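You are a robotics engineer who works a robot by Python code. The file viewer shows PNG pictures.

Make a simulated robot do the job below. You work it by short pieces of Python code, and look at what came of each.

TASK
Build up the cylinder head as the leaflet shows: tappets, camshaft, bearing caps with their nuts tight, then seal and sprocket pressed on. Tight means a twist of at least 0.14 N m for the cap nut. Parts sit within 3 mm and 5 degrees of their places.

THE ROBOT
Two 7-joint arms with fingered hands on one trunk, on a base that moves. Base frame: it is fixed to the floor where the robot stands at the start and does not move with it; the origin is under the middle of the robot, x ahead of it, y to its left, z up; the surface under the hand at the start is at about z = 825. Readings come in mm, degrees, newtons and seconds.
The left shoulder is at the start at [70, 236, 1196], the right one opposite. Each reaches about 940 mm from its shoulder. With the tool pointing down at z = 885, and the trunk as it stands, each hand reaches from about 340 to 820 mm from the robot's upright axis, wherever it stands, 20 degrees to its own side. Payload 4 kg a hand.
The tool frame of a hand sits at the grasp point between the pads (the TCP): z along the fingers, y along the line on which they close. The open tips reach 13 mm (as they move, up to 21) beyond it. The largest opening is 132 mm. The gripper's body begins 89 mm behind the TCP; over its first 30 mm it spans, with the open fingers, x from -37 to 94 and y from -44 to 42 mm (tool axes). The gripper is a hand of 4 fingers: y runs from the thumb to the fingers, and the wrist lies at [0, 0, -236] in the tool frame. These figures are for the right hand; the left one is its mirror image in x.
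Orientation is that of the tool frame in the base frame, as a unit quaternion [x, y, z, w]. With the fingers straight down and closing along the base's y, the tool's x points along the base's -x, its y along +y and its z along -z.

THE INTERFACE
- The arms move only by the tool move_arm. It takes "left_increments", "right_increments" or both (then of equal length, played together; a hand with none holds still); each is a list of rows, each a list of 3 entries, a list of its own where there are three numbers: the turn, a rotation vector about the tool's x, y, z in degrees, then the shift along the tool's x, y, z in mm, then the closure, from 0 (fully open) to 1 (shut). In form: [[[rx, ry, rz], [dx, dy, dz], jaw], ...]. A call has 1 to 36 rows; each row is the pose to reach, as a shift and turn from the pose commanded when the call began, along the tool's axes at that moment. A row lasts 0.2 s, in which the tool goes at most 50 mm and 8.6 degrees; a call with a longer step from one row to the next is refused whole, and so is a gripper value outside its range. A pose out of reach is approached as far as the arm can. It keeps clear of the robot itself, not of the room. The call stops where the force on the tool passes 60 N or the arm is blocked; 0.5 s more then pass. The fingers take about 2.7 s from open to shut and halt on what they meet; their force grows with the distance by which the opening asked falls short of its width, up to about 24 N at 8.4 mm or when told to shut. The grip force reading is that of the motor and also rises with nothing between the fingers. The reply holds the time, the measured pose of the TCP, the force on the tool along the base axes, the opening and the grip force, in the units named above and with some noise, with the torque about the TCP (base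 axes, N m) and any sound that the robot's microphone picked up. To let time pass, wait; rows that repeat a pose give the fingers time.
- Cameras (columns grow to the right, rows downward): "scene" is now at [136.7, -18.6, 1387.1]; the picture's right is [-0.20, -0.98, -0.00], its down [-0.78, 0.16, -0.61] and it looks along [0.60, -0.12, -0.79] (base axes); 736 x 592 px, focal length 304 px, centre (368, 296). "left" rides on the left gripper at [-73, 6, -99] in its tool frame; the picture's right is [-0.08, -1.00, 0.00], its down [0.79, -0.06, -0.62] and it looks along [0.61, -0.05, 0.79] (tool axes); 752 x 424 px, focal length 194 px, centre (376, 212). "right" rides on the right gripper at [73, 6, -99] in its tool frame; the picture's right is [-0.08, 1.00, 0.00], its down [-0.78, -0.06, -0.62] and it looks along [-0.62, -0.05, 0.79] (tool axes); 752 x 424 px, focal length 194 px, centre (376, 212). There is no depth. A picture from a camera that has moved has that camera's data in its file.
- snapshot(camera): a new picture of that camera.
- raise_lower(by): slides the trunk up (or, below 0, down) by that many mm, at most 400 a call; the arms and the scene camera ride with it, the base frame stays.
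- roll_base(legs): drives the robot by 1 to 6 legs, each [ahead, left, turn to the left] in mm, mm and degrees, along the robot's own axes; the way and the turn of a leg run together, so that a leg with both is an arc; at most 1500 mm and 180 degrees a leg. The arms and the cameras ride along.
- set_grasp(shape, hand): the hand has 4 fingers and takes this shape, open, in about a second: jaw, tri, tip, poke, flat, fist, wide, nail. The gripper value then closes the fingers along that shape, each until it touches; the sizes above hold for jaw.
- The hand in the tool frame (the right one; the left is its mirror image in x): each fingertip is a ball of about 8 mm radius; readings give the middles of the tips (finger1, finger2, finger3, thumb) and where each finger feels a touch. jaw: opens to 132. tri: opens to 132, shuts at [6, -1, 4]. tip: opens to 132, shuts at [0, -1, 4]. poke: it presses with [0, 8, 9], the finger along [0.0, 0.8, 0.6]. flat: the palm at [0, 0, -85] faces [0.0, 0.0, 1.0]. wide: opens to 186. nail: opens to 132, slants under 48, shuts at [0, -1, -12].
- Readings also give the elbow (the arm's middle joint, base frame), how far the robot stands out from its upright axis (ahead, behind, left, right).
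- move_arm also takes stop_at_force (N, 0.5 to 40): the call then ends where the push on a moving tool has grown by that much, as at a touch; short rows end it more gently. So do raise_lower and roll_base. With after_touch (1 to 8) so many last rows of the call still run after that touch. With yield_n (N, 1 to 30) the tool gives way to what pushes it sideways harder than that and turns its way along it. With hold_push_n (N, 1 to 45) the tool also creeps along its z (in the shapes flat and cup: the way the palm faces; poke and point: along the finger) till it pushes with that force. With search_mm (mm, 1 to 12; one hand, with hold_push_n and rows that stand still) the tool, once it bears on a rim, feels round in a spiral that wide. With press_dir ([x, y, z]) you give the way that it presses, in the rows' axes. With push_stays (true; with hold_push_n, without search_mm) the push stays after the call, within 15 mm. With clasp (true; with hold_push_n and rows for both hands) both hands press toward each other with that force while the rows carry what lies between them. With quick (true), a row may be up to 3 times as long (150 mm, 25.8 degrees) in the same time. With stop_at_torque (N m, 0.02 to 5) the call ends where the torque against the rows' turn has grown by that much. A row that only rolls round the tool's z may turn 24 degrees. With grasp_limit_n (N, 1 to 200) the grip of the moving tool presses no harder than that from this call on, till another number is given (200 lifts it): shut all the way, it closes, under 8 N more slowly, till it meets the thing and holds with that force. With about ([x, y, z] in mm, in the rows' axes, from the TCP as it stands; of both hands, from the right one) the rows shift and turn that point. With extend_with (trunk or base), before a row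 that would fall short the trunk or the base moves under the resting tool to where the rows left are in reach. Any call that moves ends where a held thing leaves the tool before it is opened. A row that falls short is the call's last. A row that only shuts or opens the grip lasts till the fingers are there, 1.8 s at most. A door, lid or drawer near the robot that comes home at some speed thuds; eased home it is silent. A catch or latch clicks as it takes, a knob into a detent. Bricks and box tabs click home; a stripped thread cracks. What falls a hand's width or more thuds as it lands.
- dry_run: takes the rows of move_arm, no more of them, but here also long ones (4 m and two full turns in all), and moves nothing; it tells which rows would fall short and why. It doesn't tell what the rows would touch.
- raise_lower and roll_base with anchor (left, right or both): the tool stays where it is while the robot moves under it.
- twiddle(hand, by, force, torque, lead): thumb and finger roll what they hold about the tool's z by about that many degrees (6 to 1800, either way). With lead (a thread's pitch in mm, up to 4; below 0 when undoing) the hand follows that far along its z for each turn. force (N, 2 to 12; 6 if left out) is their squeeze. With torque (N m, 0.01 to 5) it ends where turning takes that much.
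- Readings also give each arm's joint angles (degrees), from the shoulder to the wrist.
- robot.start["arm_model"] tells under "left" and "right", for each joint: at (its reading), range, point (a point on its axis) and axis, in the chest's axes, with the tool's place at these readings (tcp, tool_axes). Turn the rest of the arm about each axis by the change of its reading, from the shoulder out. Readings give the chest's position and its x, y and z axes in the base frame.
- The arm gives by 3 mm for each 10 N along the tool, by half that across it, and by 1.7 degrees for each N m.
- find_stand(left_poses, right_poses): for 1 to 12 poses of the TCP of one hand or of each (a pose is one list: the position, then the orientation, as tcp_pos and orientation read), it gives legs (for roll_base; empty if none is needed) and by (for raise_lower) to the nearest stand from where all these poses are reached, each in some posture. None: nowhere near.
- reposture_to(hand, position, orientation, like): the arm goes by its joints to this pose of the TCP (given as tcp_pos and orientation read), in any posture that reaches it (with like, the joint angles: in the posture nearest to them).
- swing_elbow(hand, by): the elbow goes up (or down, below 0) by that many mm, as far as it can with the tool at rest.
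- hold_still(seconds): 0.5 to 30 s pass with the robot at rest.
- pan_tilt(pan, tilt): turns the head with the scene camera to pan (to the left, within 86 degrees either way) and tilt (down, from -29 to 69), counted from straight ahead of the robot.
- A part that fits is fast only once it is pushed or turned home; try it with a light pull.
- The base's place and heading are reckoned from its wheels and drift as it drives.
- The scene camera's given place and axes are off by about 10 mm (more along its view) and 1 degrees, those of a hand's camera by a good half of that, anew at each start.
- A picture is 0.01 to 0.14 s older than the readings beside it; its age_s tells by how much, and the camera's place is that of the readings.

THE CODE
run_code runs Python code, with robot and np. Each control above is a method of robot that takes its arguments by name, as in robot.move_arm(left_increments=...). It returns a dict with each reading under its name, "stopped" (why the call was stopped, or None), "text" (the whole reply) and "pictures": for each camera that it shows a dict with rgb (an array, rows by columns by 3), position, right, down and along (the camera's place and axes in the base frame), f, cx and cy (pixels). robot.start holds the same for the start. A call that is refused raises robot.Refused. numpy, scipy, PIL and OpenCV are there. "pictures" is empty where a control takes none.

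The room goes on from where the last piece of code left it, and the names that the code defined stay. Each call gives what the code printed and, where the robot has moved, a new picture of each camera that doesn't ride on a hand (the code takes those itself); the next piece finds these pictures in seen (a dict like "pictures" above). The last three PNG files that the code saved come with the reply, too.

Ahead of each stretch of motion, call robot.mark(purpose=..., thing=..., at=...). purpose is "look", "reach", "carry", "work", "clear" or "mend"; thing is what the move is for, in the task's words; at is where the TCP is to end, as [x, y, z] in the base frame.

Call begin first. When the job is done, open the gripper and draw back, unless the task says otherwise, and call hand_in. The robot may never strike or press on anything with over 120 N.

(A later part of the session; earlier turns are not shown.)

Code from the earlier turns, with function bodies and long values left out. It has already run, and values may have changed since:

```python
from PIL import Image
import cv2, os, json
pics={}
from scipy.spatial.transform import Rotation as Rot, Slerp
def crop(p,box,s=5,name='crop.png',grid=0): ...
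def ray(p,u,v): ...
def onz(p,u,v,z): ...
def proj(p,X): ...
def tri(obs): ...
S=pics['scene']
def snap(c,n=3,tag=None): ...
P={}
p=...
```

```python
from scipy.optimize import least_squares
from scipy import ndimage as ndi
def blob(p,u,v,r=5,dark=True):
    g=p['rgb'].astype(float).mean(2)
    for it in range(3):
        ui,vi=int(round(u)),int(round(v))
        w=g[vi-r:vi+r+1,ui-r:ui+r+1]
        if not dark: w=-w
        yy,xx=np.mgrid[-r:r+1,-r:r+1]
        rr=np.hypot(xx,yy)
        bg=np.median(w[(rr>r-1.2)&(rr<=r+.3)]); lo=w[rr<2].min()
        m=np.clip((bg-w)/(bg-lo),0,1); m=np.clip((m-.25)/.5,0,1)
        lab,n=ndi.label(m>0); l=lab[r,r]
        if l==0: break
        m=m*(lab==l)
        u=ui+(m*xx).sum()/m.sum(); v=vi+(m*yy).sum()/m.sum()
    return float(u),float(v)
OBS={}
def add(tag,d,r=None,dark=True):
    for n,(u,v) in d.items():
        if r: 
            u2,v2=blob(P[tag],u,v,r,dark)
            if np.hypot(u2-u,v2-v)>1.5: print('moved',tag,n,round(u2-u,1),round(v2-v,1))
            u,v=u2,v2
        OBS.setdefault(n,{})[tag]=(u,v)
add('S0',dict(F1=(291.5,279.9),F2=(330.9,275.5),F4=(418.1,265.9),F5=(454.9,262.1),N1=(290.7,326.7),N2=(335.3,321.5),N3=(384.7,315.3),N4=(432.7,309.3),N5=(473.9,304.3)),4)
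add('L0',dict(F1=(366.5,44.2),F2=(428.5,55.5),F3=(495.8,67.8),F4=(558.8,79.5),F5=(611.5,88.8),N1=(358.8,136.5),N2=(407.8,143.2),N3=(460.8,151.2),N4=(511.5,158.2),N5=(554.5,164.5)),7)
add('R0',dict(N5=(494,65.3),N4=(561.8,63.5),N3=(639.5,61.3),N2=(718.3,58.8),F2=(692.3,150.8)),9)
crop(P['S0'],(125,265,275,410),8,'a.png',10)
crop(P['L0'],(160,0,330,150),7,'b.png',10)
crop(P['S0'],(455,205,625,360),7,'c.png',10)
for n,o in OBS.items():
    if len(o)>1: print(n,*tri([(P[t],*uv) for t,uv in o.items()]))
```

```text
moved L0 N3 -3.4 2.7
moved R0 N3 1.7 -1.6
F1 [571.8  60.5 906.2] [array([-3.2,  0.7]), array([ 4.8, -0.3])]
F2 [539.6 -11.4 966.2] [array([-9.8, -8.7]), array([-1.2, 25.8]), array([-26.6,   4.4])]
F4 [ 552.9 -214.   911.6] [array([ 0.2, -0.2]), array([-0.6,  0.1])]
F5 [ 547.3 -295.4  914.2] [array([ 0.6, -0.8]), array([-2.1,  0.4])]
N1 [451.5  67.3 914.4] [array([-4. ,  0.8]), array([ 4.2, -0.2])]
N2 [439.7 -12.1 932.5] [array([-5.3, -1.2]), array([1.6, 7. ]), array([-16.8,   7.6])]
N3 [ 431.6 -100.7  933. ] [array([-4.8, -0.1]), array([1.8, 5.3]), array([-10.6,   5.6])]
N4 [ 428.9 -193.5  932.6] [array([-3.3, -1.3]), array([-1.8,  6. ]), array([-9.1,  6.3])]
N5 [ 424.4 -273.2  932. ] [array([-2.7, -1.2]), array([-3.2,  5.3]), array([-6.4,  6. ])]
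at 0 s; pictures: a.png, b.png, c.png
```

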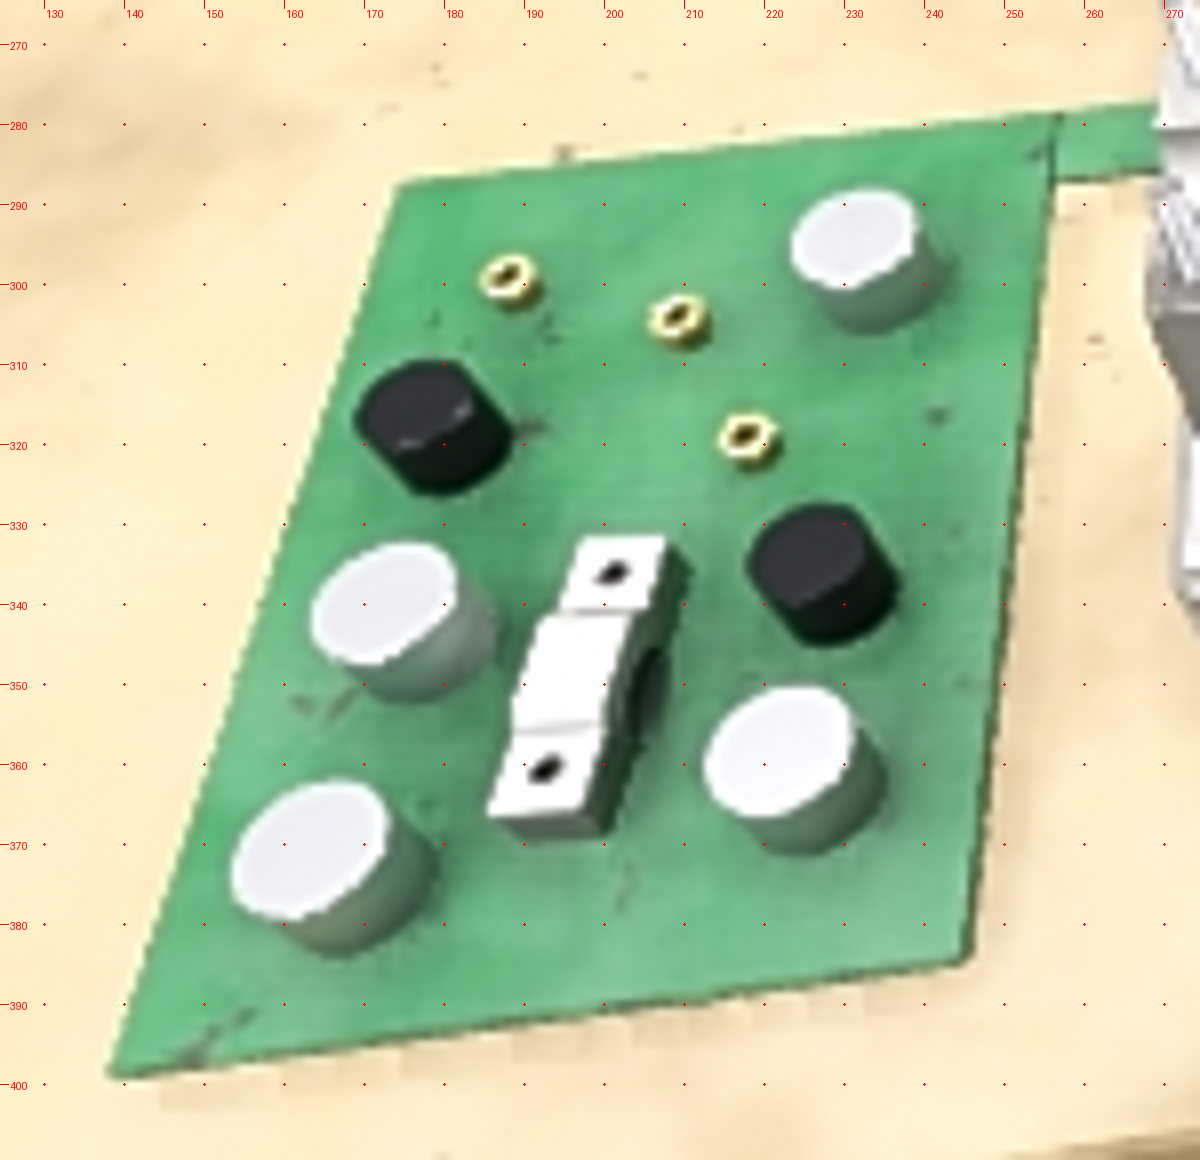

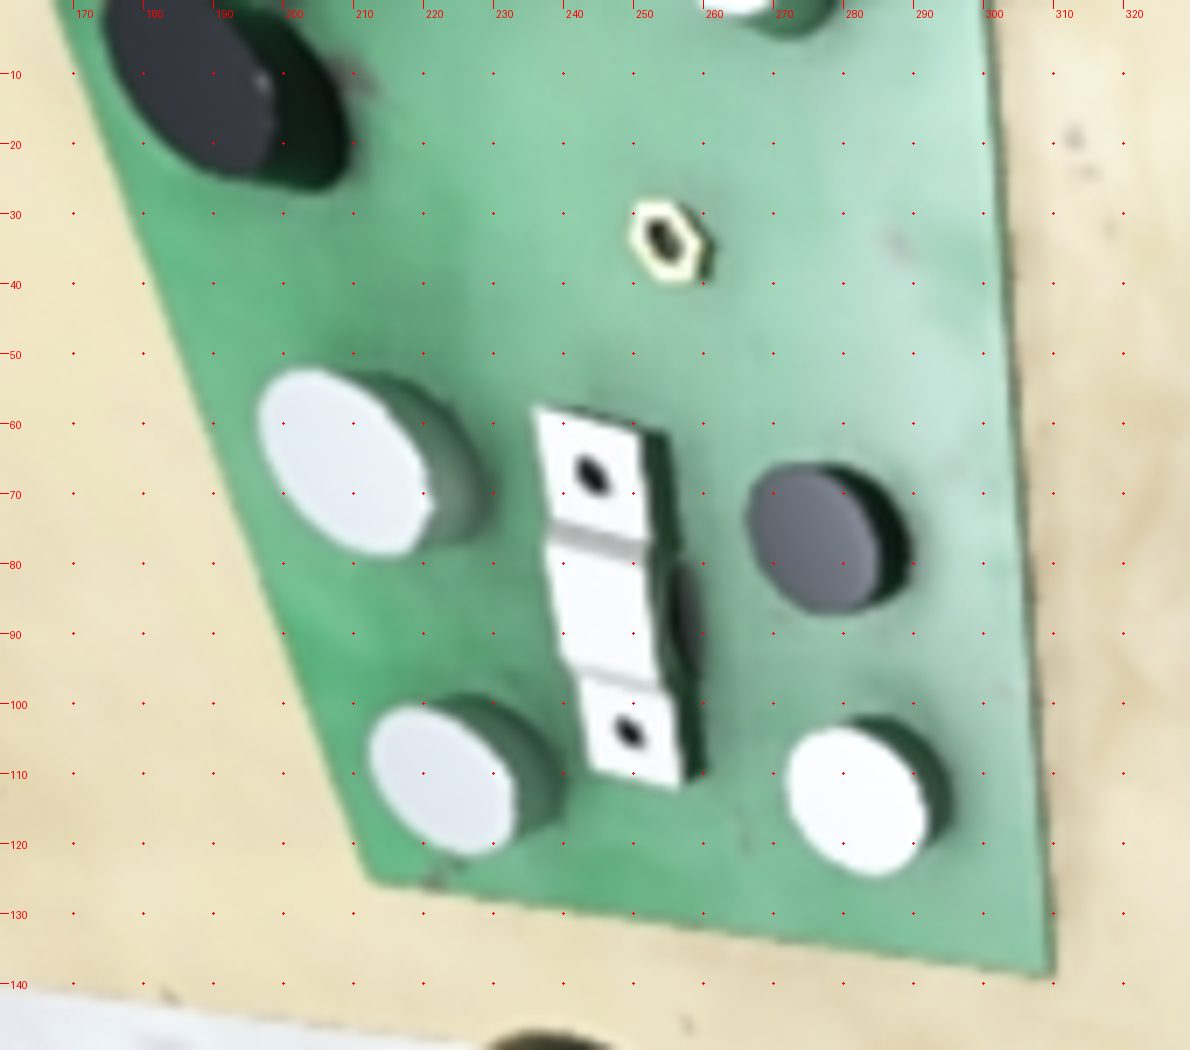

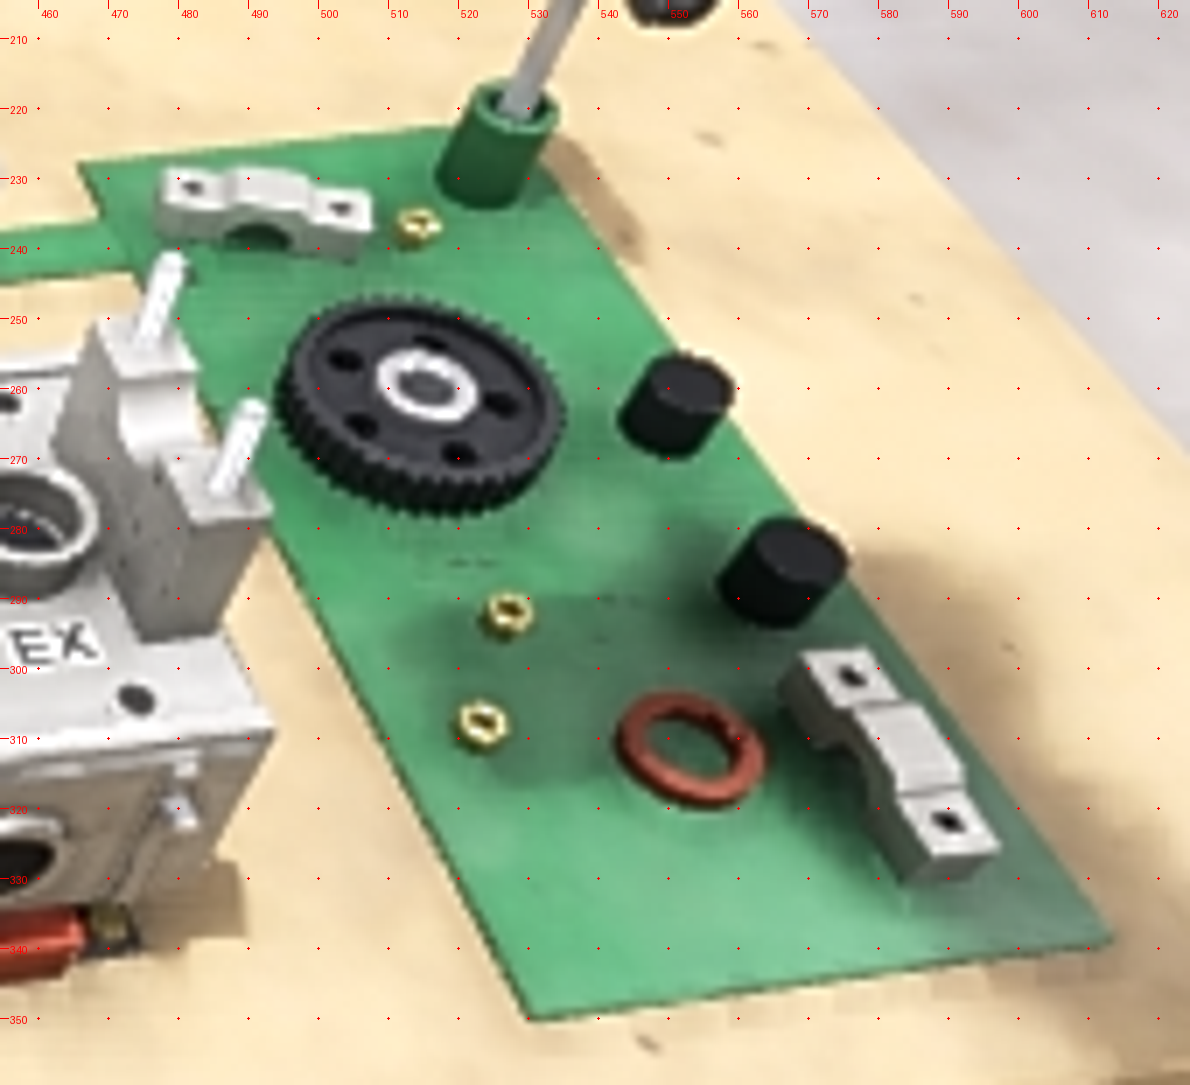

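```python
OBS['F1']['R0']=OBS['F2'].pop('R0')
OBS['N3']['L0']=(460.8,151.2); OBS['N3']['R0']=(639.8,60.8)
add('S0',dict(mLnl=(138.0,398.9),mLnr=(245.8,384.8),cLf=(201.0,336.1),cLn=(192.8,360.6),nL3=(217.6,318.8),tS1=(222,358.4),tS2=(163.3,370.6),tS3=(172.5,339.8),tB1=(225.5,333.9),
 mRnl=(529.9,350.4),mRnr=(613.6,338.8),mRfl=(465.5,227.8),c1n=(589.9,321.8),c1f=(576.2,301.1),c2l=(481.9,231.2),c2r=(503.2,234.2),nR1=(523.5,307.4),nR2=(527.2,291.5),nR3=(514.4,236.5),spr=(515.5,259.5),
 sLF=(271.5,263.9),sLN=(270.9,288.5),sMF=(378.1,251.9),sMN=(383.9,276.5),sRF=(478.9,241.9),sRN=(490.3,263.1)))
add('L0',dict(mLnl=(212.4,125.5),mLnr=(310.1,139.2),cLf=(244.2,67.4),cLn=(249.4,104.2),nL3=(254.4,33.8),tS1=(281.9,113.8),tS2=(222.8,110.9),tS3=(208.9,65.4),tB1=(275.6,76.5),
 spr=(704.5,59.2),c1f=(654.8,151.2),c1n=(629.2,174.8),sLF=(342.2,72.5),sLN=(340.2,130.5),sMF=(516.8,102.8),sMN=(491.5,151.5),sRF=(669.5,127.5),sRN=(623.5,169.8)))
add('R0',dict(mRnl=(385.5,11),mRnr=(255,15.3),mRfl=(384.5,220.5),c1n=(287.8,47.3),c1f=(297,91.5),c2l=(373.5,213),c2r=(351.8,207),nR1=(369,93),nR2=(353.8,120),nR3=(338.5,204),spr=(352.5,170),
 sRN=(503.5,105.8),sRF=(484.8,159.3),sMN=(704,99.3),sMF=(652.8,155.5)))
CAL={c:np.zeros(7) for c in('scene','left','right')}
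def cor(p,cal=None):
    c=(cal or CAL)[p['cam']]
    R=np.stack([p['right'],p['down'],p['along']],1)
    U,_,Vt=np.linalg.svd(R);R=U@Vt
    q=dict(p); R2=R@Rot.from_rotvec(np.radians(c[:3])).as_matrix()
    q['position']=p['position']+R@c[3:6]
    q['right'],q['down'],q['along']=R2.T
    q['f']=p['f']*(1+c[6]/100); q['cx']=p['cx']-.5; q['cy']=p['cy']-.5
    return q
X3={}
GROUPS={'deck':['F1','F2','F3','F4','F5','N1','N2','N3','N4','N5'],'mat':['mLnl','mLnr','mRnl','mRnr','mRfl'],'stud':['sLF','sLN','sMF','sMN','sRF','sRN'],'cap':['cLf','cLn','c1n','c1f','c2l','c2r'],'nut':['nL1','nL2','nL3','nR1','nR2','nR3']}
KNOWN={}
def BA(fs=0.01,verbose=True):
    names=[n for n,o in OBS.items() if len(o)>1]
    cams=['scene','left','right']
    x0=np.concatenate([CAL[c] for c in cams]+[X3[n] if n in X3 else tri([(cor(P[t]),*uv) for t,uv in OBS[n].items()])[0] for n in names])
    tags=sorted({t for n in names for t in OBS[n]})
    idx={t:[i for i,n in enumerate(names) if t in OBS[n]] for t in tags}
    uvs={t:np.array([OBS[names[i]][t] for i in idx[t]]) for t in tags}
    def res(x,det=False):
        cal={c:x[7*i:7*i+7] for i,c in enumerate(cams)}
        X=x[21:].reshape(-1,3); r=[];D={}
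        for t in tags:
            e=proj(cor(P[t],cal),X[idx[t]])-uvs[t]; D[t]=e; r.append(e.ravel()/.4)
        if det: return D
        r.append(cal['scene']/[1,1,1,8,8,12,fs]);r.append(cal['left']/[.6,.6,.6,4,4,7,fs]);r.append(cal['right']/[.6,.6,.6,4,4,7,fs])
        for g,l in GROUPS.items():
            z=np.array([X[names.index(n),2] for n in l if n in names])
            if len(z)>1:r.append((z-z.mean())/.3)
        for n,(v,s) in KNOWN.items():
            r.append((X[names.index(n)]-v)/s)
        return np.concatenate(r)
    s=least_squares(res,x0,loss='soft_l1',f_scale=2)
    for i,c in enumerate(cams): CAL[c]=s.x[7*i:7*i+7]; print(c,np.round(CAL[c],2).tolist())
    for i,n in enumerate(names): X3[n]=s.x[21+3*i:24+3*i]
    D=res(s.x,True)
    for t in tags:
        print(t,'rms',round(float(np.sqrt((D[t]**2).mean())),2),[(names[i],np.round(e,1).tolist()) for i,e in zip(idx[t],D[t]) if np.hypot(*e)>1.0])
    if verbose:
        for n in names: print(n,X3[n],end='; ')
BA()
print();print('free f'); C0={k:v.copy() for k,v in CAL.items()}
BA(fs=3)
```

```text
scene [0.42, -0.09, 0.16, -11.74, -2.31, -9.87, -0.0]
left [-0.07, 0.03, -0.07, 1.06, 2.97, 7.94, -0.0]
right [-0.08, -0.23, 0.22, -0.78, 1.94, 11.25, -0.0]
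L0 rms 0.22 []
R0 rms 0.15 []
S0 rms 0.21 []
F1 [561.7  63.6 931.3]; F2 [557.1 -15.5 931.3]; F4 [ 545.7 -198.4  931.4]; F5 [ 540.9 -278.3  931.4]; N1 [448.9  70.8 931.4]; N2 [444.1  -9.2 931.4]; N3 [ 438.4 -100.2  931.3]; N4 [ 433.2 -191.5  931.4]; N5 [ 428.4 -271.5  931.4]; mLnl [415.9 375.8 829.9]; mLnr [403.4 179.7 829.8]; cLf [520.3 268.  849.2]; cLn [465.5 276.7 849.2]; nL3 [564.3 242.1 841.1]; tS1 [455.1 218.3 855.5]; tS2 [451.6 325.4 855.6]; tS3 [519.  321.  855.1]; tB1 [512.1 216.9 853.8]; mRnl [ 358.5 -394.1  829.8]; mRnr [ 347.2 -581.   829.8]; mRfl [ 750.8 -417.4  829.8]; c1n [ 386.4 -540.2  849.2]; c1f [ 441.7 -545.4  849.2]; c2l [ 707.5 -442.3  849.1]; c2r [ 684.4 -492.8  849.2]; nR1 [ 454.8 -427.7  841.1]; nR2 [ 494.7 -459.6  841.1]; nR3 [ 678.2 -525.4  841.1]; spr [ 588.7 -476.3  851.1]; sLF [ 534.9   84.1 1009.7]; sLN [ 478.6   87.4 1009.7]; sMF [ 523.  -105.2 1009.7]; sMN [ 467.  -101.6 1009.9]; sRF [ 512.1 -295.4 1009.9]; sRN [ 456.9 -291.1 1009.4]; 
free f
scene [0.3, -0.16, 0.17, -11.41, -3.07, -7.76, -0.77]
left [-0.23, -0.06, -0.09, 0.71, 3.31, 8.09, -0.5]
right [-0.07, -0.26, 0.21, -1.01, 1.89, 11.9, -0.82]
L0 rms 0.2 []
R0 rms 0.13 []
S0 rms 0.21 []
F1 [561.1  64.5 931.7]; F2 [556.5 -14.8 931.7]; F4 [ 545.  -198.1  931.7]; F5 [ 540.1 -278.1  931.7]; N1 [448.2  71.7 931.7]; N2 [443.4  -8.7 931.7]; N3 [437.6 -99.9 931.6]; N4 [ 432.4 -191.3  931.7]; N5 [ 427.6 -271.6  931.7]; mLnl [415.1 378.3 830. ]; mLnr [402.4 181.3 829.9]; cLf [519.7 269.8 849.3]; cLn [464.7 278.7 849.3]; nL3 [563.7 243.8 841.1]; tS1 [454.3 220.  855.5]; tS2 [450.9 327.6 855.7]; tS3 [518.5 323.2 855. ]; tB1 [511.5 218.6 853.7]; mRnl [ 357.1 -394.3  829.9]; mRnr [ 345.8 -581.7  830. ]; mRfl [ 750.5 -417.7  830. ]; c1n [ 385.2 -541.   849.3]; c1f [ 440.6 -546.1  849.3]; c2l [ 707.1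 -442.7  849.3]; c2r [ 683.9 -493.6  849.3]; nR1 [ 453.5 -428.   841.2]; nR2 [ 493.5 -460.1  841.2]; nR3 [ 677.6 -526.3  841.1]; spr [ 587.9 -476.9  850.7]; sLF [ 534.5   84.8 1010. ]; sLN [ 478.    88.2 1010. ]; sMF [ 522.5 -104.8 1010.1]; sMN [ 466.5 -101.4 1010.2]; sRF [ 511.4 -295.4 1010.2]; sRN [ 456.3 -291.1 1009.8];
at 0 s; pictures: none, as the robot has not moved
```

```python
from PIL import ImageDraw
BA(verbose=False)
def headframe():
    global H0,HU,HV,HANG
    H0=np.mean([X3[n] for n in GROUPS['stud']],0); H0[2]=0
    d=(X3['F1']-X3['F5'])+(X3['N1']-X3['N5'])+(X3['sLF']+X3['sLN']-X3['sRF']-X3['sRN']); d[2]=0
    HU=d/np.linalg.norm(d); HV=np.array([HU[1],-HU[0],0]); HANG=np.degrees(np.arctan2(HV[1],HV[0]))
    print('H0',H0,'ang',round(HANG,2))
headframe()
def H(v,u,z): return H0+HV*v+HU*u+np.array([0,0,z])
def toH(X):
    X=np.asarray(X,float); return np.array([(X-H0)@HV,(X-H0)@HU,X[2]])
def planeimg(p,O,A,B,ar,br,s=4,grid=10,lab=2,gain=None):
    # picture right = A, picture up = B
    p=cor(p)
    a=np.linspace(ar[0],ar[1],int(abs(ar[1]-ar[0])*s)+1); b=np.linspace(br[1],br[0],int(abs(br[1]-br[0])*s)+1)
    X=O+a[None,:,None]*A+b[:,None,None]*B
    uv=proj(p,X).astype(np.float32)
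    im=cv2.remap(p['rgb'],uv[...,0],uv[...,1],cv2.INTER_CUBIC)
    if gain: im=(255*(im/255.)**gain).astype(np.uint8)
    im=Image.fromarray(im); d=ImageDraw.Draw(im)
    fa=lambda t:(t-ar[0])/(ar[1]-ar[0])*(len(a)-1); fb=lambda t:(br[1]-t)/(br[1]-br[0])*(len(b)-1)
    if grid:
        As=range(int(np.ceil(min(ar)/grid))*grid,int(max(ar))+1,grid); Bs=range(int(np.ceil(min(br)/grid))*grid,int(max(br))+1,grid)
        for t in As:
            if t%(grid*lab)==0:d.text((fa(t)-8,2),str(t),fill=(255,0,0))
            for w in Bs:
                x,y=fa(t),fb(w); d.line([(x-2,y),(x+2,y)],fill=(255,0,0)); d.line([(x,y-2),(x,y+2)],fill=(255,0,0))
        for w in Bs:
            if w%(grid*lab)==0:d.text((2,fb(w)-5),str(w),fill=(255,0,0))
    return im
def orthoH(tag,z,ur,vr,**k): return planeimg(P[tag],H(0,0,z),HU,HV,(ur[1],ur[0]),vr,**k)
def orthoW(tag,z,xr,yr,**k): return planeimg(P[tag],np.array([0,0,z],float),np.array([0,1.,0]),np.array([1.,0,0]),(yr[1],yr[0]),xr,**k)
def stack(ims,name,ax=0):
    if ax==0: W=max(i.width for i in ims);Ht=sum(i.height+4 for i in ims)
    else: W=sum(i.width+4 for i in ims);Ht=max(i.height for i in ims)
    o=Image.new('RGB',(W,Ht));t=0
    for i in ims:
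        o.paste(i,(0,t) if ax==0 else (t,0)); t+=(i.height if ax==0 else i.width)+4
    o.save(name)
stack([orthoH(t,947,(-215,215),(-45,45),s=3.5) for t in('S0','L0','R0')],'a.png')
stack([orthoH(t,980,(-215,215),(-50,50),s=3.5) for t in('S0','L0','R0')],'b.png')
```

```text
scene [0.42, -0.09, 0.16, -11.74, -2.31, -9.87, -0.0]
left [-0.07, 0.03, -0.07, 1.06, 2.97, 7.94, -0.0]
right [-0.08, -0.23, 0.22, -0.78, 1.94, 11.25, -0.0]
L0 rms 0.22 []
R0 rms 0.15 []
S0 rms 0.21 []
H0 [ 495.4 -103.6    0. ] ang -3.41
at 0 s; pictures: a.png, b.png
```

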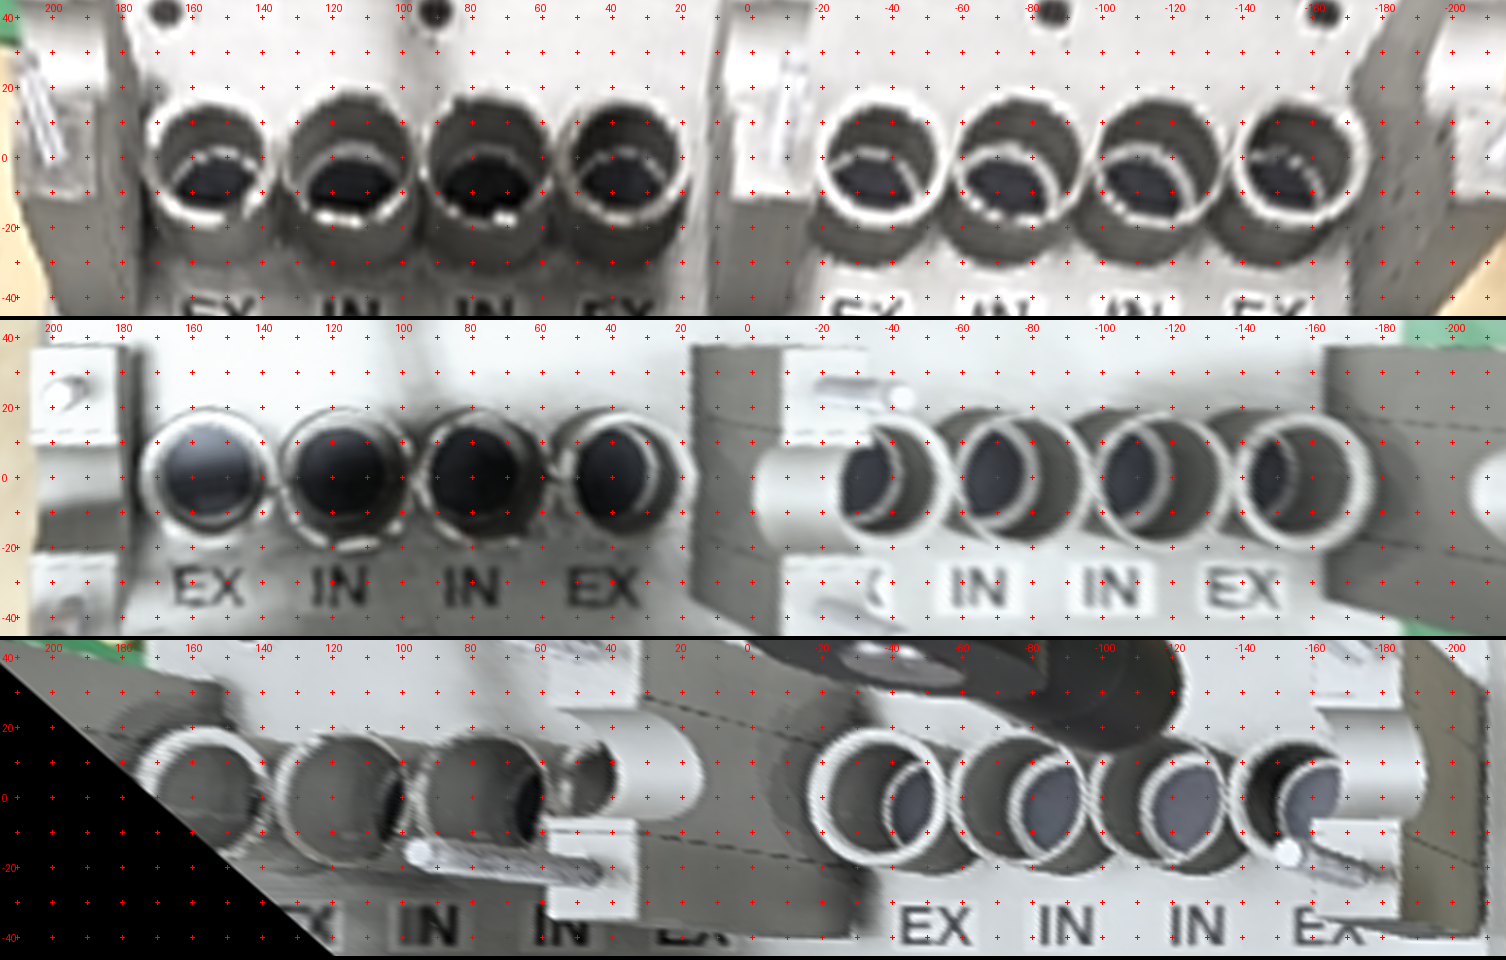

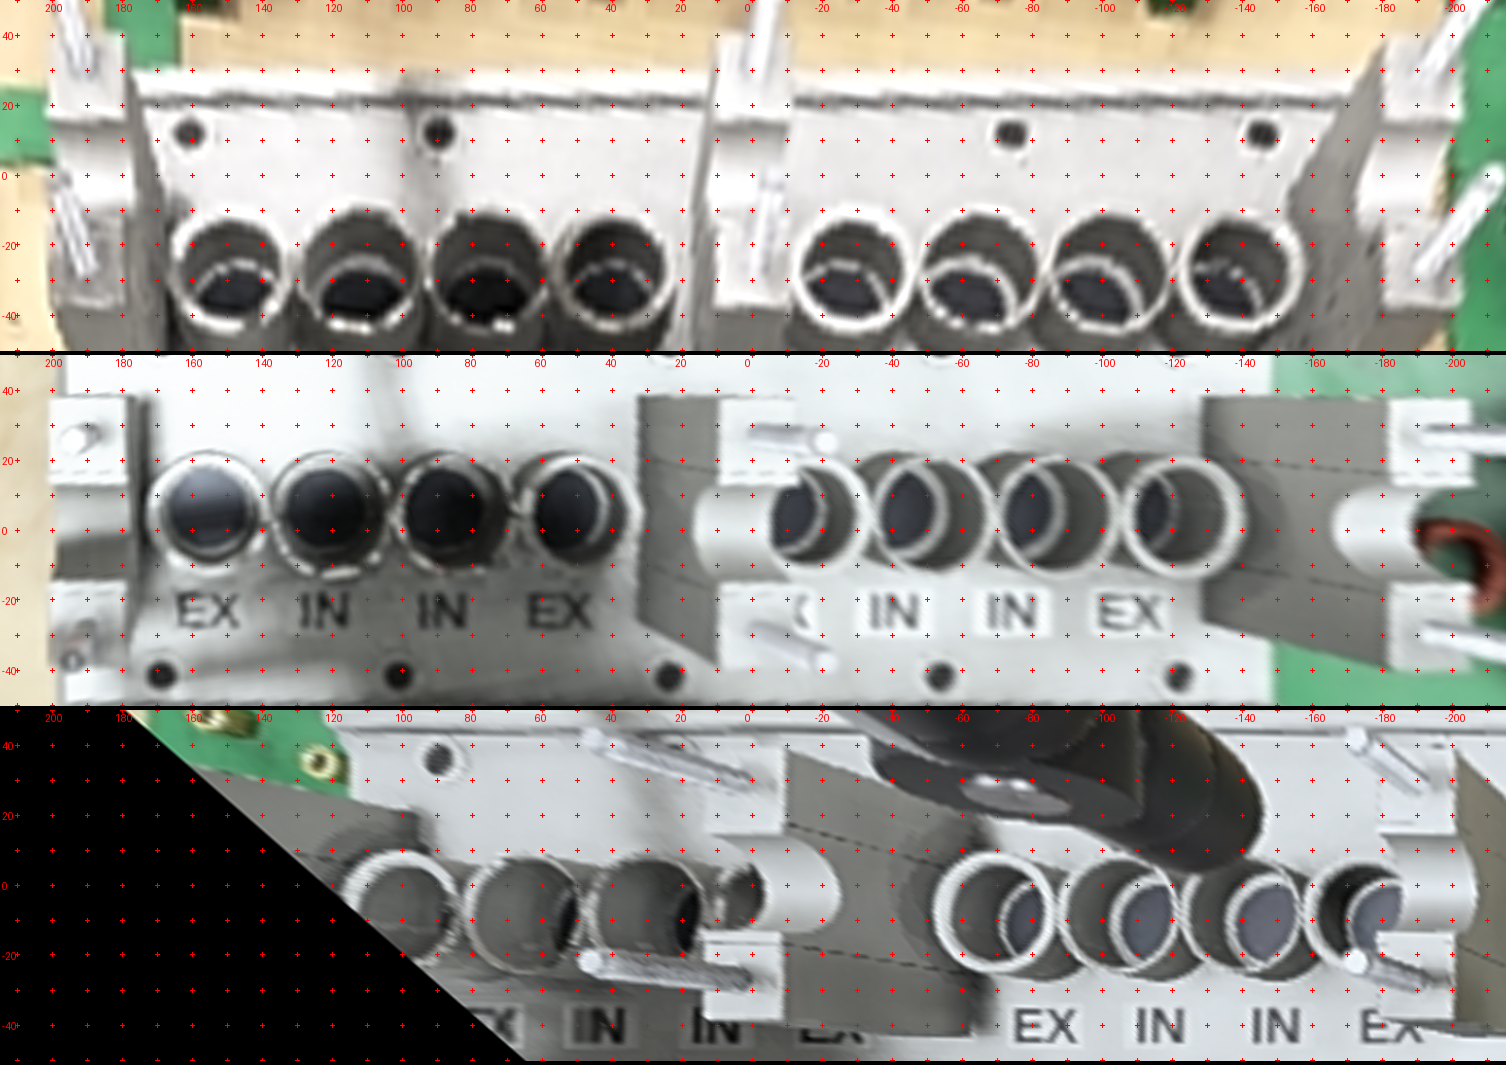

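```python
ST=dict(robot.start)
def upd(r):
    for k,v in r.items():
        if k not in('pictures',): ST[k]=v
    return r
def pose(h): return np.array(ST[h+'_tcp_pos'],float),Rot.from_quat(ST[h+'_orientation'])
R0=Rot.from_quat([0,1,0,0])
def down(yaw): return Rot.from_euler('z',yaw,degrees=True)*R0
JAW={'left':0.,'right':0.}
def jw(gap): return float(np.clip(1-gap/132.,0,1))
def dense(p0,r0,j0,wps,blend=40):
    # wps: (pos, rot, jaw); corners rounded
    K=[(np.array(p0,float),r0,j0)]
    for w in wps:
        p,r,j=(list(w)+[None,None])[:3]
        K.append((np.array(p,float),K[-1][1] if r is None else r,K[-1][2] if j is None else j))
    def lerp(a,b,t): return (a[0]+(b[0]-a[0])*t, a[1]*Rot.from_rotvec((a[1].inv()*b[1]).as_rotvec()*t), a[2]+(b[2]-a[2])*t)
    out=[K[0]];cur=K[0]
    for i in range(1,len(K)):
        if i<len(K)-1:
            L1=np.linalg.norm(K[i][0]-K[i-1][0]);L2=np.linalg.norm(K[i+1][0]-K[i][0])
            b=blend[i-1] if hasattr(blend,'__len__') else blend
            a=lerp(K[i],K[i-1],min(.5,b/max(L1,1e-6)));c=lerp(K[i],K[i+1],min(.5,b/max(L2,1e-6)))
            out+=[lerp(cur,a,t) for t in np.linspace(0,1,41)[1:]]
            out+=[lerp(lerp(a,K[i],t),lerp(K[i],c,t),t) for t in np.linspace(0,1,21)[1:]]
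            cur=c
        else: out+=[lerp(cur,K[i],t) for t in np.linspace(0,1,41)[1:]]
    return out,lerp
def plan(h,wps,v=40,w=7.5,blend=40,n=None,start=None,acc=.3):
    p0,r0=start or pose(h)
    D,lerp=dense(p0,r0,JAW[h],wps,blend)
    ds=[max(np.linalg.norm(b[0]-a[0])/v,np.degrees((a[1].inv()*b[1]).magnitude())/w,abs(b[2]-a[2])/.075,1e-9) for a,b in zip(D,D[1:])]
    s=np.concatenate([[0],np.cumsum(ds)]);L=s[-1]
    ramp=min(3.,max(1.,L*acc))
    N=n or max(2,int(np.ceil(L+ramp)))
    if n is None and N>36 : N=36
    ramp=min(ramp,N/2)
    t=np.linspace(0,N,N*50+1); vel=np.minimum(1,np.minimum(t,N-t)/ramp); c=np.concatenate([[0],np.cumsum((vel[1:]+vel[:-1])/2)]); c=c/c[-1]*L
    out=[]
    for k in range(1,N+1):
        sk=c[k*50]; i=min(max(np.searchsorted(s,sk)-1,0),len(ds)-1)
        out.append(lerp(D[i],D[i+1],min(1,(sk-s[i])/ds[i])))
    return out
def torows(h,poses,start=None):
    p0,r0=start or pose(h)
    return [[np.degrees((r0.inv()*r).as_rotvec()).tolist(),r0.inv().apply(p-p0).tolist(),float(np.clip(j,0,1))] for p,r,j in poses]
def yawof(r):
    y=r.apply([0,1,0]); return np.degrees(np.arctan2(y[1],y[0]))-90
def show(h,r=None):
    p,R=pose(h); z=R.apply([0,0,1])
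    print(f"[{h}] t={ST['time']} pos {p} H {toH(p)} yaw {yawof(R):.1f} z {np.round(z,3).tolist()} F {ST[h+'_contact_force']} T {ST[h+'_ft_torque']} gap {ST[h+'_finger_gap']} grip {ST[h+'_grip_force']} q {ST[h+'_joint angles']}")
KNOWNKEYS=set(robot.start.keys())
def extra(r):
    for l in r['text'].split('\n'):
        k=l.split(':')[0]
        if k not in KNOWNKEYS: print('   >',l)
    if r['stopped']: print('   STOPPED',r['stopped'])
def run(rows,**k):
    r=upd(robot.move_arm(**{h+'_increments':v for h,v in rows.items()},**k))
    for h,v in rows.items(): JAW[h]=v[-1][2]; show(h)
    extra(r); return r
def go(h,wps,v=40,w=7.5,blend=40,n=None,**k):
    return run({h:torows(h,plan(h,wps,v,w,blend,n))},**k)
def go2(wl,wr,v=40,w=7.5,blend=40,n=None,**k):
    n=n or max(len(plan('left',wl,v,w,blend)),len(plan('right',wr,v,w,blend)))
    return run({'left':torows('left',plan('left',wl,v,w,blend,n)),'right':torows('right',plan('right',wr,v,w,blend,n))},**k)
def dry(h,poses):
    r=robot.dry_run(**{h+'_increments':torows(h,[(np.array(p,float),R,0) for p,R in poses])}); print(r['text']); return r
Y=HANG
r=dry('left',[([470,218,950],down(90+Y)),([455,218,855],down(90+Y)),([455,218,1060],down(90+Y)),(H(0,115,1060),down(90+Y)),(H(0,115,965),down(90+Y)),(H(0,-115,1060),down(90+Y)),(H(0,-115,965),down(90+Y)),([625,215,1060],down(90+Y)),([625,215,855],down(90+Y)),([452,325,855],down(90+Y))])
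print(r.keys())
r=dry('right',[([500,-540,950],down(-90+Y)),([500,-540,855],down(-90+Y)),([500,-540,1060],down(-90+Y)),(H(0,-155,1060),down(-90+Y)),(H(0,-155,965),down(-90+Y)),(H(0,-36,965),down(-90+Y)),([710,-200,900],down(-90+Y))])
for n,uv,z in [('tS4',(231.5,294.3),855.4),('tB2',(176.3,315),853.8),('nL2',(209,304),841),('nL1',(187.8,298.9),841),('tB3',(569,283),853.8),('tB4',(552.3,259),853.8)]:
    X3[n]=onz(cor(P['S0']),*uv,z); print(n,X3[n])
```

```text
left hand would fall short: row 6, 7 (row 6: the arm would meet the robot's body; short by 62.0 mm and 0.0 degrees; another posture of the arm reaches the last pose; with extend_with the robot looks for a place from which the rows are in reach)
left fingertips at the last pose, as now bent (base frame): [[378.0, 354.0, 850.0], [377.0, 331.0, 850.0], [376.0, 308.0, 850.0], [527.0, 322.0, 852.0]]
dict_keys(['stopped', 'text', 'left hand would fall short', 'left fingertips at the last pose, as now bent (base frame)', 'pictures'])
right hand would fall short: row 6, 7 (row 6: joint 1, 2 at its end (1 is at the shoulder); short by 11.0 mm and 0.0 degrees; another posture of the arm reaches the last pose; with extend_with the robot looks for a place from which the rows are in reach)
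right fingertips at the last pose, as now bent (base frame): [[784.0, -181.0, 897.0], [783.0, -204.0, 897.0], [782.0, -227.0, 897.0], [634.0, -195.0, 898.0]]
tS4 [615.8 211.  855.4]
tB2 [582.9 324.8 853.8]
nL2 [610.1 265.  841. ]
nL1 [635.4 314.5 841. ]
tB3 [ 489.8 -557.6  853.8]
tB4 [ 568.5 -564.   853.8]
at 0 s; pictures: scene
```

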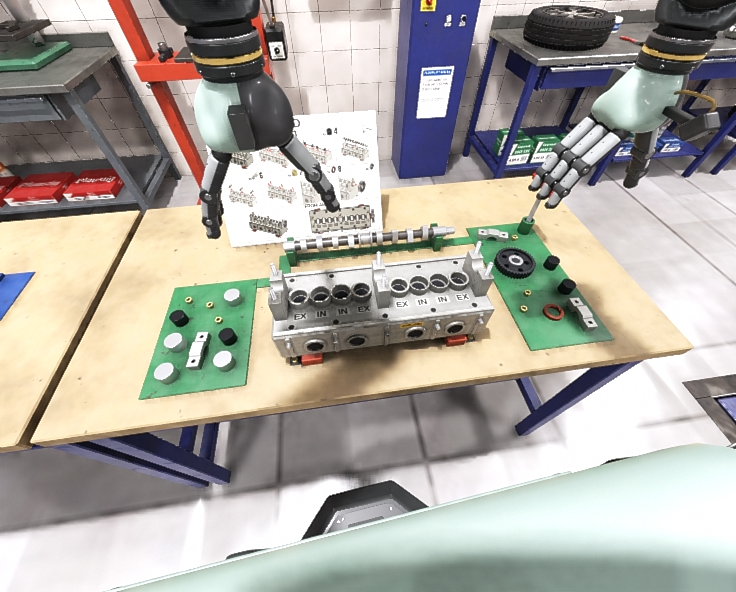

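```python
AM=robot.start['arm_model']
CH=np.array(robot.start['chest position']); CA=np.array(robot.start['chest axes']).T
def fk(h,q,dz=0):
    m=AM[h]; R=np.eye(3);t=np.zeros(3);pts=[]
    for i in range(7):
        a=np.array(m['axis'][i]);a=a/np.linalg.norm(a);c=np.array(m['point'][i])
        pts.append(R@c+t)
        Ri=Rot.from_rotvec(a*np.radians(q[i]-m['at'][i])).as_matrix()
        t=t+R@(c-Ri@c); R=R@Ri
    p=R@np.array(m['tcp'])+t; Rt=R@np.array(m['tool_axes']).T
    W=lambda x:CH+CA@x+[0,0,dz]
    return W(p),Rot.from_matrix(CA@Rt),[W(x) for x in pts]
def ik(h,p,R,q0,dz=0):
    rg=np.array(AM[h]['range'])
    q0=np.clip(q0,rg[:,0]+.1,rg[:,1]-.1)
    def f(q):
        pp,RR,_=fk(h,q,dz); return np.concatenate([pp-p,np.degrees((RR.inv()*R).as_rotvec())*5,(q-q0)*.01])
    s=least_squares(f,q0,bounds=(rg[:,0],rg[:,1]))
    return s.x,np.linalg.norm(s.fun[:6])
for h in('left','right'): print(fk(h,ST[h+'_joint angles'])[0],pose(h)[0])
def sols(h,p,R,dz,n=25):
    rg=np.array(AM[h]['range']);out=[];rs=np.random.RandomState(0)
    for i in range(n):
        q,e=ik(h,np.array(p,float),R,rs.uniform(rg[:,0],rg[:,1]),dz)
        if e<1: out.append((np.min(np.minimum(q-rg[:,0],rg[:,1]-q)),q,fk(h,q,dz)[2][3]))
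    out.sort(key=lambda t:-t[0]);return out
for dz in(0,200):
    print('dz',dz)
    for p in(H(0,-115,1040),H(0,-115,965),[452,325,855]):
        print(' p',p)
        for m,q,e in sols('left',p,down(90+Y),dz,14)[:4]: print('   ',round(m),np.round(q),np.round(e))
for u in(-76,-115):
  for z in (1030,):
    r=dry('left',[(H(0,115,1060),down(90+Y)),(H(0,u,z),down(90+Y)),(H(0,u,965),down(90+Y))])
```

```text
[ 480.5   47.2 1156. ] [ 484.2   46.5 1154.3]
[ 473.1 -418.1 1134.9] [ 476.  -418.5 1131.4]
dz 0
 p [ 488.6 -218.4 1040. ]
 p [ 488.6 -218.4  965. ]
 p [452, 325, 855]
    13 [-53. 130.  33. 118. -56.   9. -35.] [ 275.  490. 1318.]
    2 [-43. 145.  12. 120. -34.  13. -28.] [ 293.  426. 1385.]
    0 [ 93.  62. -98. 115. -84.  -1. -41.] [ 260.  528. 1200.]
    0 [-43. 147.  11. 120. -32.  14. -27.] [ 295.  419. 1390.]
dz 200
 p [ 488.6 -218.4 1040. ]
 p [ 488.6 -218.4  965. ]
 p [452, 325, 855]
    15 [ 55.  55. -83.  95. -69. -21. -59.] [ 257.  502. 1270.]
    13 [   0.    2.    9.  101.   11. -102.  156.] [ 103.  254. 1049.]
    13 [   0.    4.    7.  101.   17. -102.  153.] [ 103.  261. 1049.]
    11 [ 49.  54. -73.  94. -73. -24. -61.] [ 247.  500. 1252.]
left hand would fall short: row 2 (row 2: the arm would meet the robot's body; short by 12.0 mm and 0.0 degrees; another posture of the arm reaches the last pose; with extend_with the robot looks for a place from which the rows are in reach)
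left fingertips at the last pose, as now bent (base frame): [[416.0, -151.0, 960.0], [415.0, -174.0, 960.0], [413.0, -197.0, 960.0], [564.0, -183.0, 962.0]]
left hand would fall short: row 2, 3 (row 2: the arm would meet the robot's body; short by 48.0 mm and 0.0 degrees; no clear posture reaches the last pose from here; it does with the base -71.0 mm ahead and -71.0 to the left; it does with the tool turned by [-11.0, -10.0, 0.0] degrees about the base axes; with extend_with the robot looks for a place from which the rows are in reach)
left fingertips at the last pose, as now bent (base frame): [[414.0, -190.0, 960.0], [412.0, -213.0, 960.0], [411.0, -236.0, 960.0], [562.0, -222.0, 962.0]]
at 0 s; pictures: scene
```

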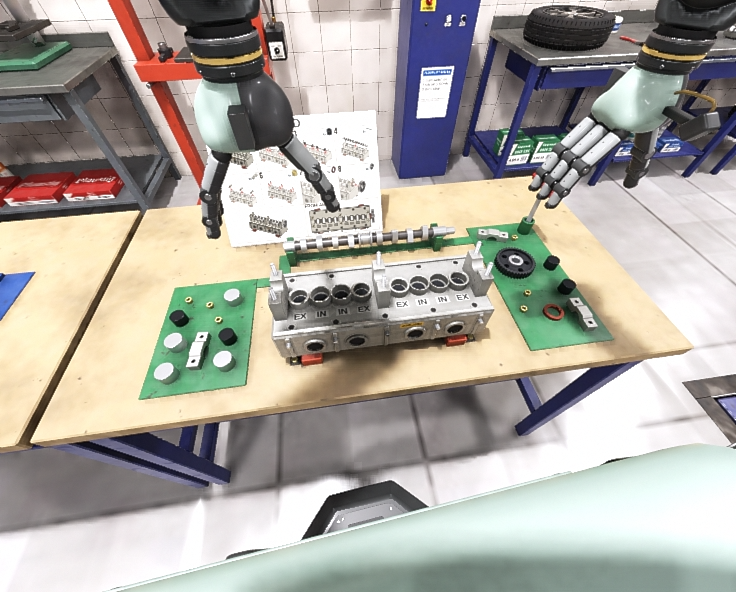

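```python
def pl(p,R): return [list(map(float,p)),R.as_quat().tolist()]
def horiz(roll=0):
    # right hand pointing along the head's axis (+u); roll about that axis
    z=HU; y=np.array([0,0,1.]); x=np.cross(y,z)
    return Rot.from_matrix(np.stack([x,y,z],1))*Rot.from_euler('z',roll,degrees=True)
LP=[(H(0,-115,1050),down(90+Y)),(H(0,-115,960),down(90+Y)),([452,325,850],down(90+Y)),([635,315,840],down(90+Y)),([705,0,880],down(90+Y)),(H(0,190,1050),down(Y)),(H(0,0,1050),down(Y))]
RP=[(H(0,-36,1050),down(-90+Y)),([490,-557,850],down(-90+Y)),([678,-525,840],down(-90+Y)),([695,-200,880],down(-90+Y)),([414,-543,850],down(Y)),(H(0,0,1050),down(Y)),(H(0,-220,981),horiz(90))]
try:
    r=robot.find_stand(left_poses=[pl(*a) for a in LP],right_poses=[pl(*a) for a in RP]); print(r['text'])
except Exception as e:
    print(e)
    r=robot.find_stand(left_poses=[list(a[0])+list(a[1].as_quat()) for a in LP],right_poses=[list(a[0])+list(a[1].as_quat()) for a in RP]); print(r['text'])
import time
t0=time.time()
for dz in(0,120,240):
    for y in(-50,-100,-150):
        for z in (960,1050):
            s=sols('left',[490,y,z],down(90),dz,10)
            print(dz,y,z,[(round(m),np.round(q).astype(int).tolist()) for m,q,e in s[:2]])
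print(time.time()-t0)
```

```text
a pose must be a list of 7 entries
legs: [[75.0, -150.0, 0.0]]
by: 100.0
0 -50 960 [(0, [106, 3, -97, 89, -84, 17, -5]), (0, [106, 3, -97, 89, -84, 17, -5])]
0 -50 1050 [(0, [120, 2, -99, 86, -84, 30, -7]), (0, [120, 2, -99, 86, -84, 30, -7])]
0 -100 960 [(0, [107, -5, -98, 79, -84, 18, -5]), (0, [107, -5, -98, 79, -84, 18, -5])]
0 -100 1050 [(6, [148, -17, -140, 90, -15, 55, 30]), (0, [120, -7, -100, 77, -84, 32, -8])]
0 -150 960 [(0, [107, -15, -99, 68, -84, 20, -8]), (0, [107, -15, -99, 68, -84, 20, -8])]
0 -150 1050 [(0, [146, -23, -139, 81, -13, 59, 34]), (0, [121, -16, -102, 65, -84, 36, -10])]
120 -50 960 [(0, [89, 3, -96, 84, -84, -1, -8]), (0, [89, 3, -96, 84, -84, -1, -8])]
120 -50 1050 [(0, [102, 3, -97, 88, -84, 12, -5]), (0, [102, 3, -97, 88, -84, 12, -5])]
120 -100 960 [(0, [89, -6, -96, 75, -84, 0, -9]), (0, [89, -6, -96, 75, -84, 0, -9])]
120 -100 1050 [(0, [102, -5, -97, 79, -84, 13, -6]), (0, [102, -5, -97, 79, -84, 13, -6])]
120 -150 960 [(0, [88, -15, -96, 63, -84, 1, -12])]
120 -150 1050 [(0, [102, -15, -98, 67, -84, 15, -8]), (0, [102, -15, -98, 67, -84, 15, -8])]
240 -50 960 [(2, [70, 1, -91, 72, -82, -18, -21]), (0, [68, 1, -88, 71, -84, -21, -22])]
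240 -50 1050 [(0, [84, 3, -95, 82, -84, -5, -11]), (0, [84, 3, -95, 82, -84, -5, -11])]
240 -100 960 [(8, [22, -15, -40, 78, 14, -105, -151]), (0, [102, -23, -146, 76, -31, 23, 16])]
240 -100 1050 [(3, [115, -20, -141, 85, -31, 28, 19]), (0, [84, -6, -95, 72, -84, -5, -12])]
240 -150 960 [(2, [25, -21, -41, 69, 13, -101, -147]), (0, [66, -18, -82, 45, -84, -27, -31])]
240 -150 1050 [(1, [30, -21, -43, 77, 17, -114, -149]), (0, [83, -15, -95, 60, -84, -4, -15])]
28.419822931289673
at 0 s; pictures: scene
```

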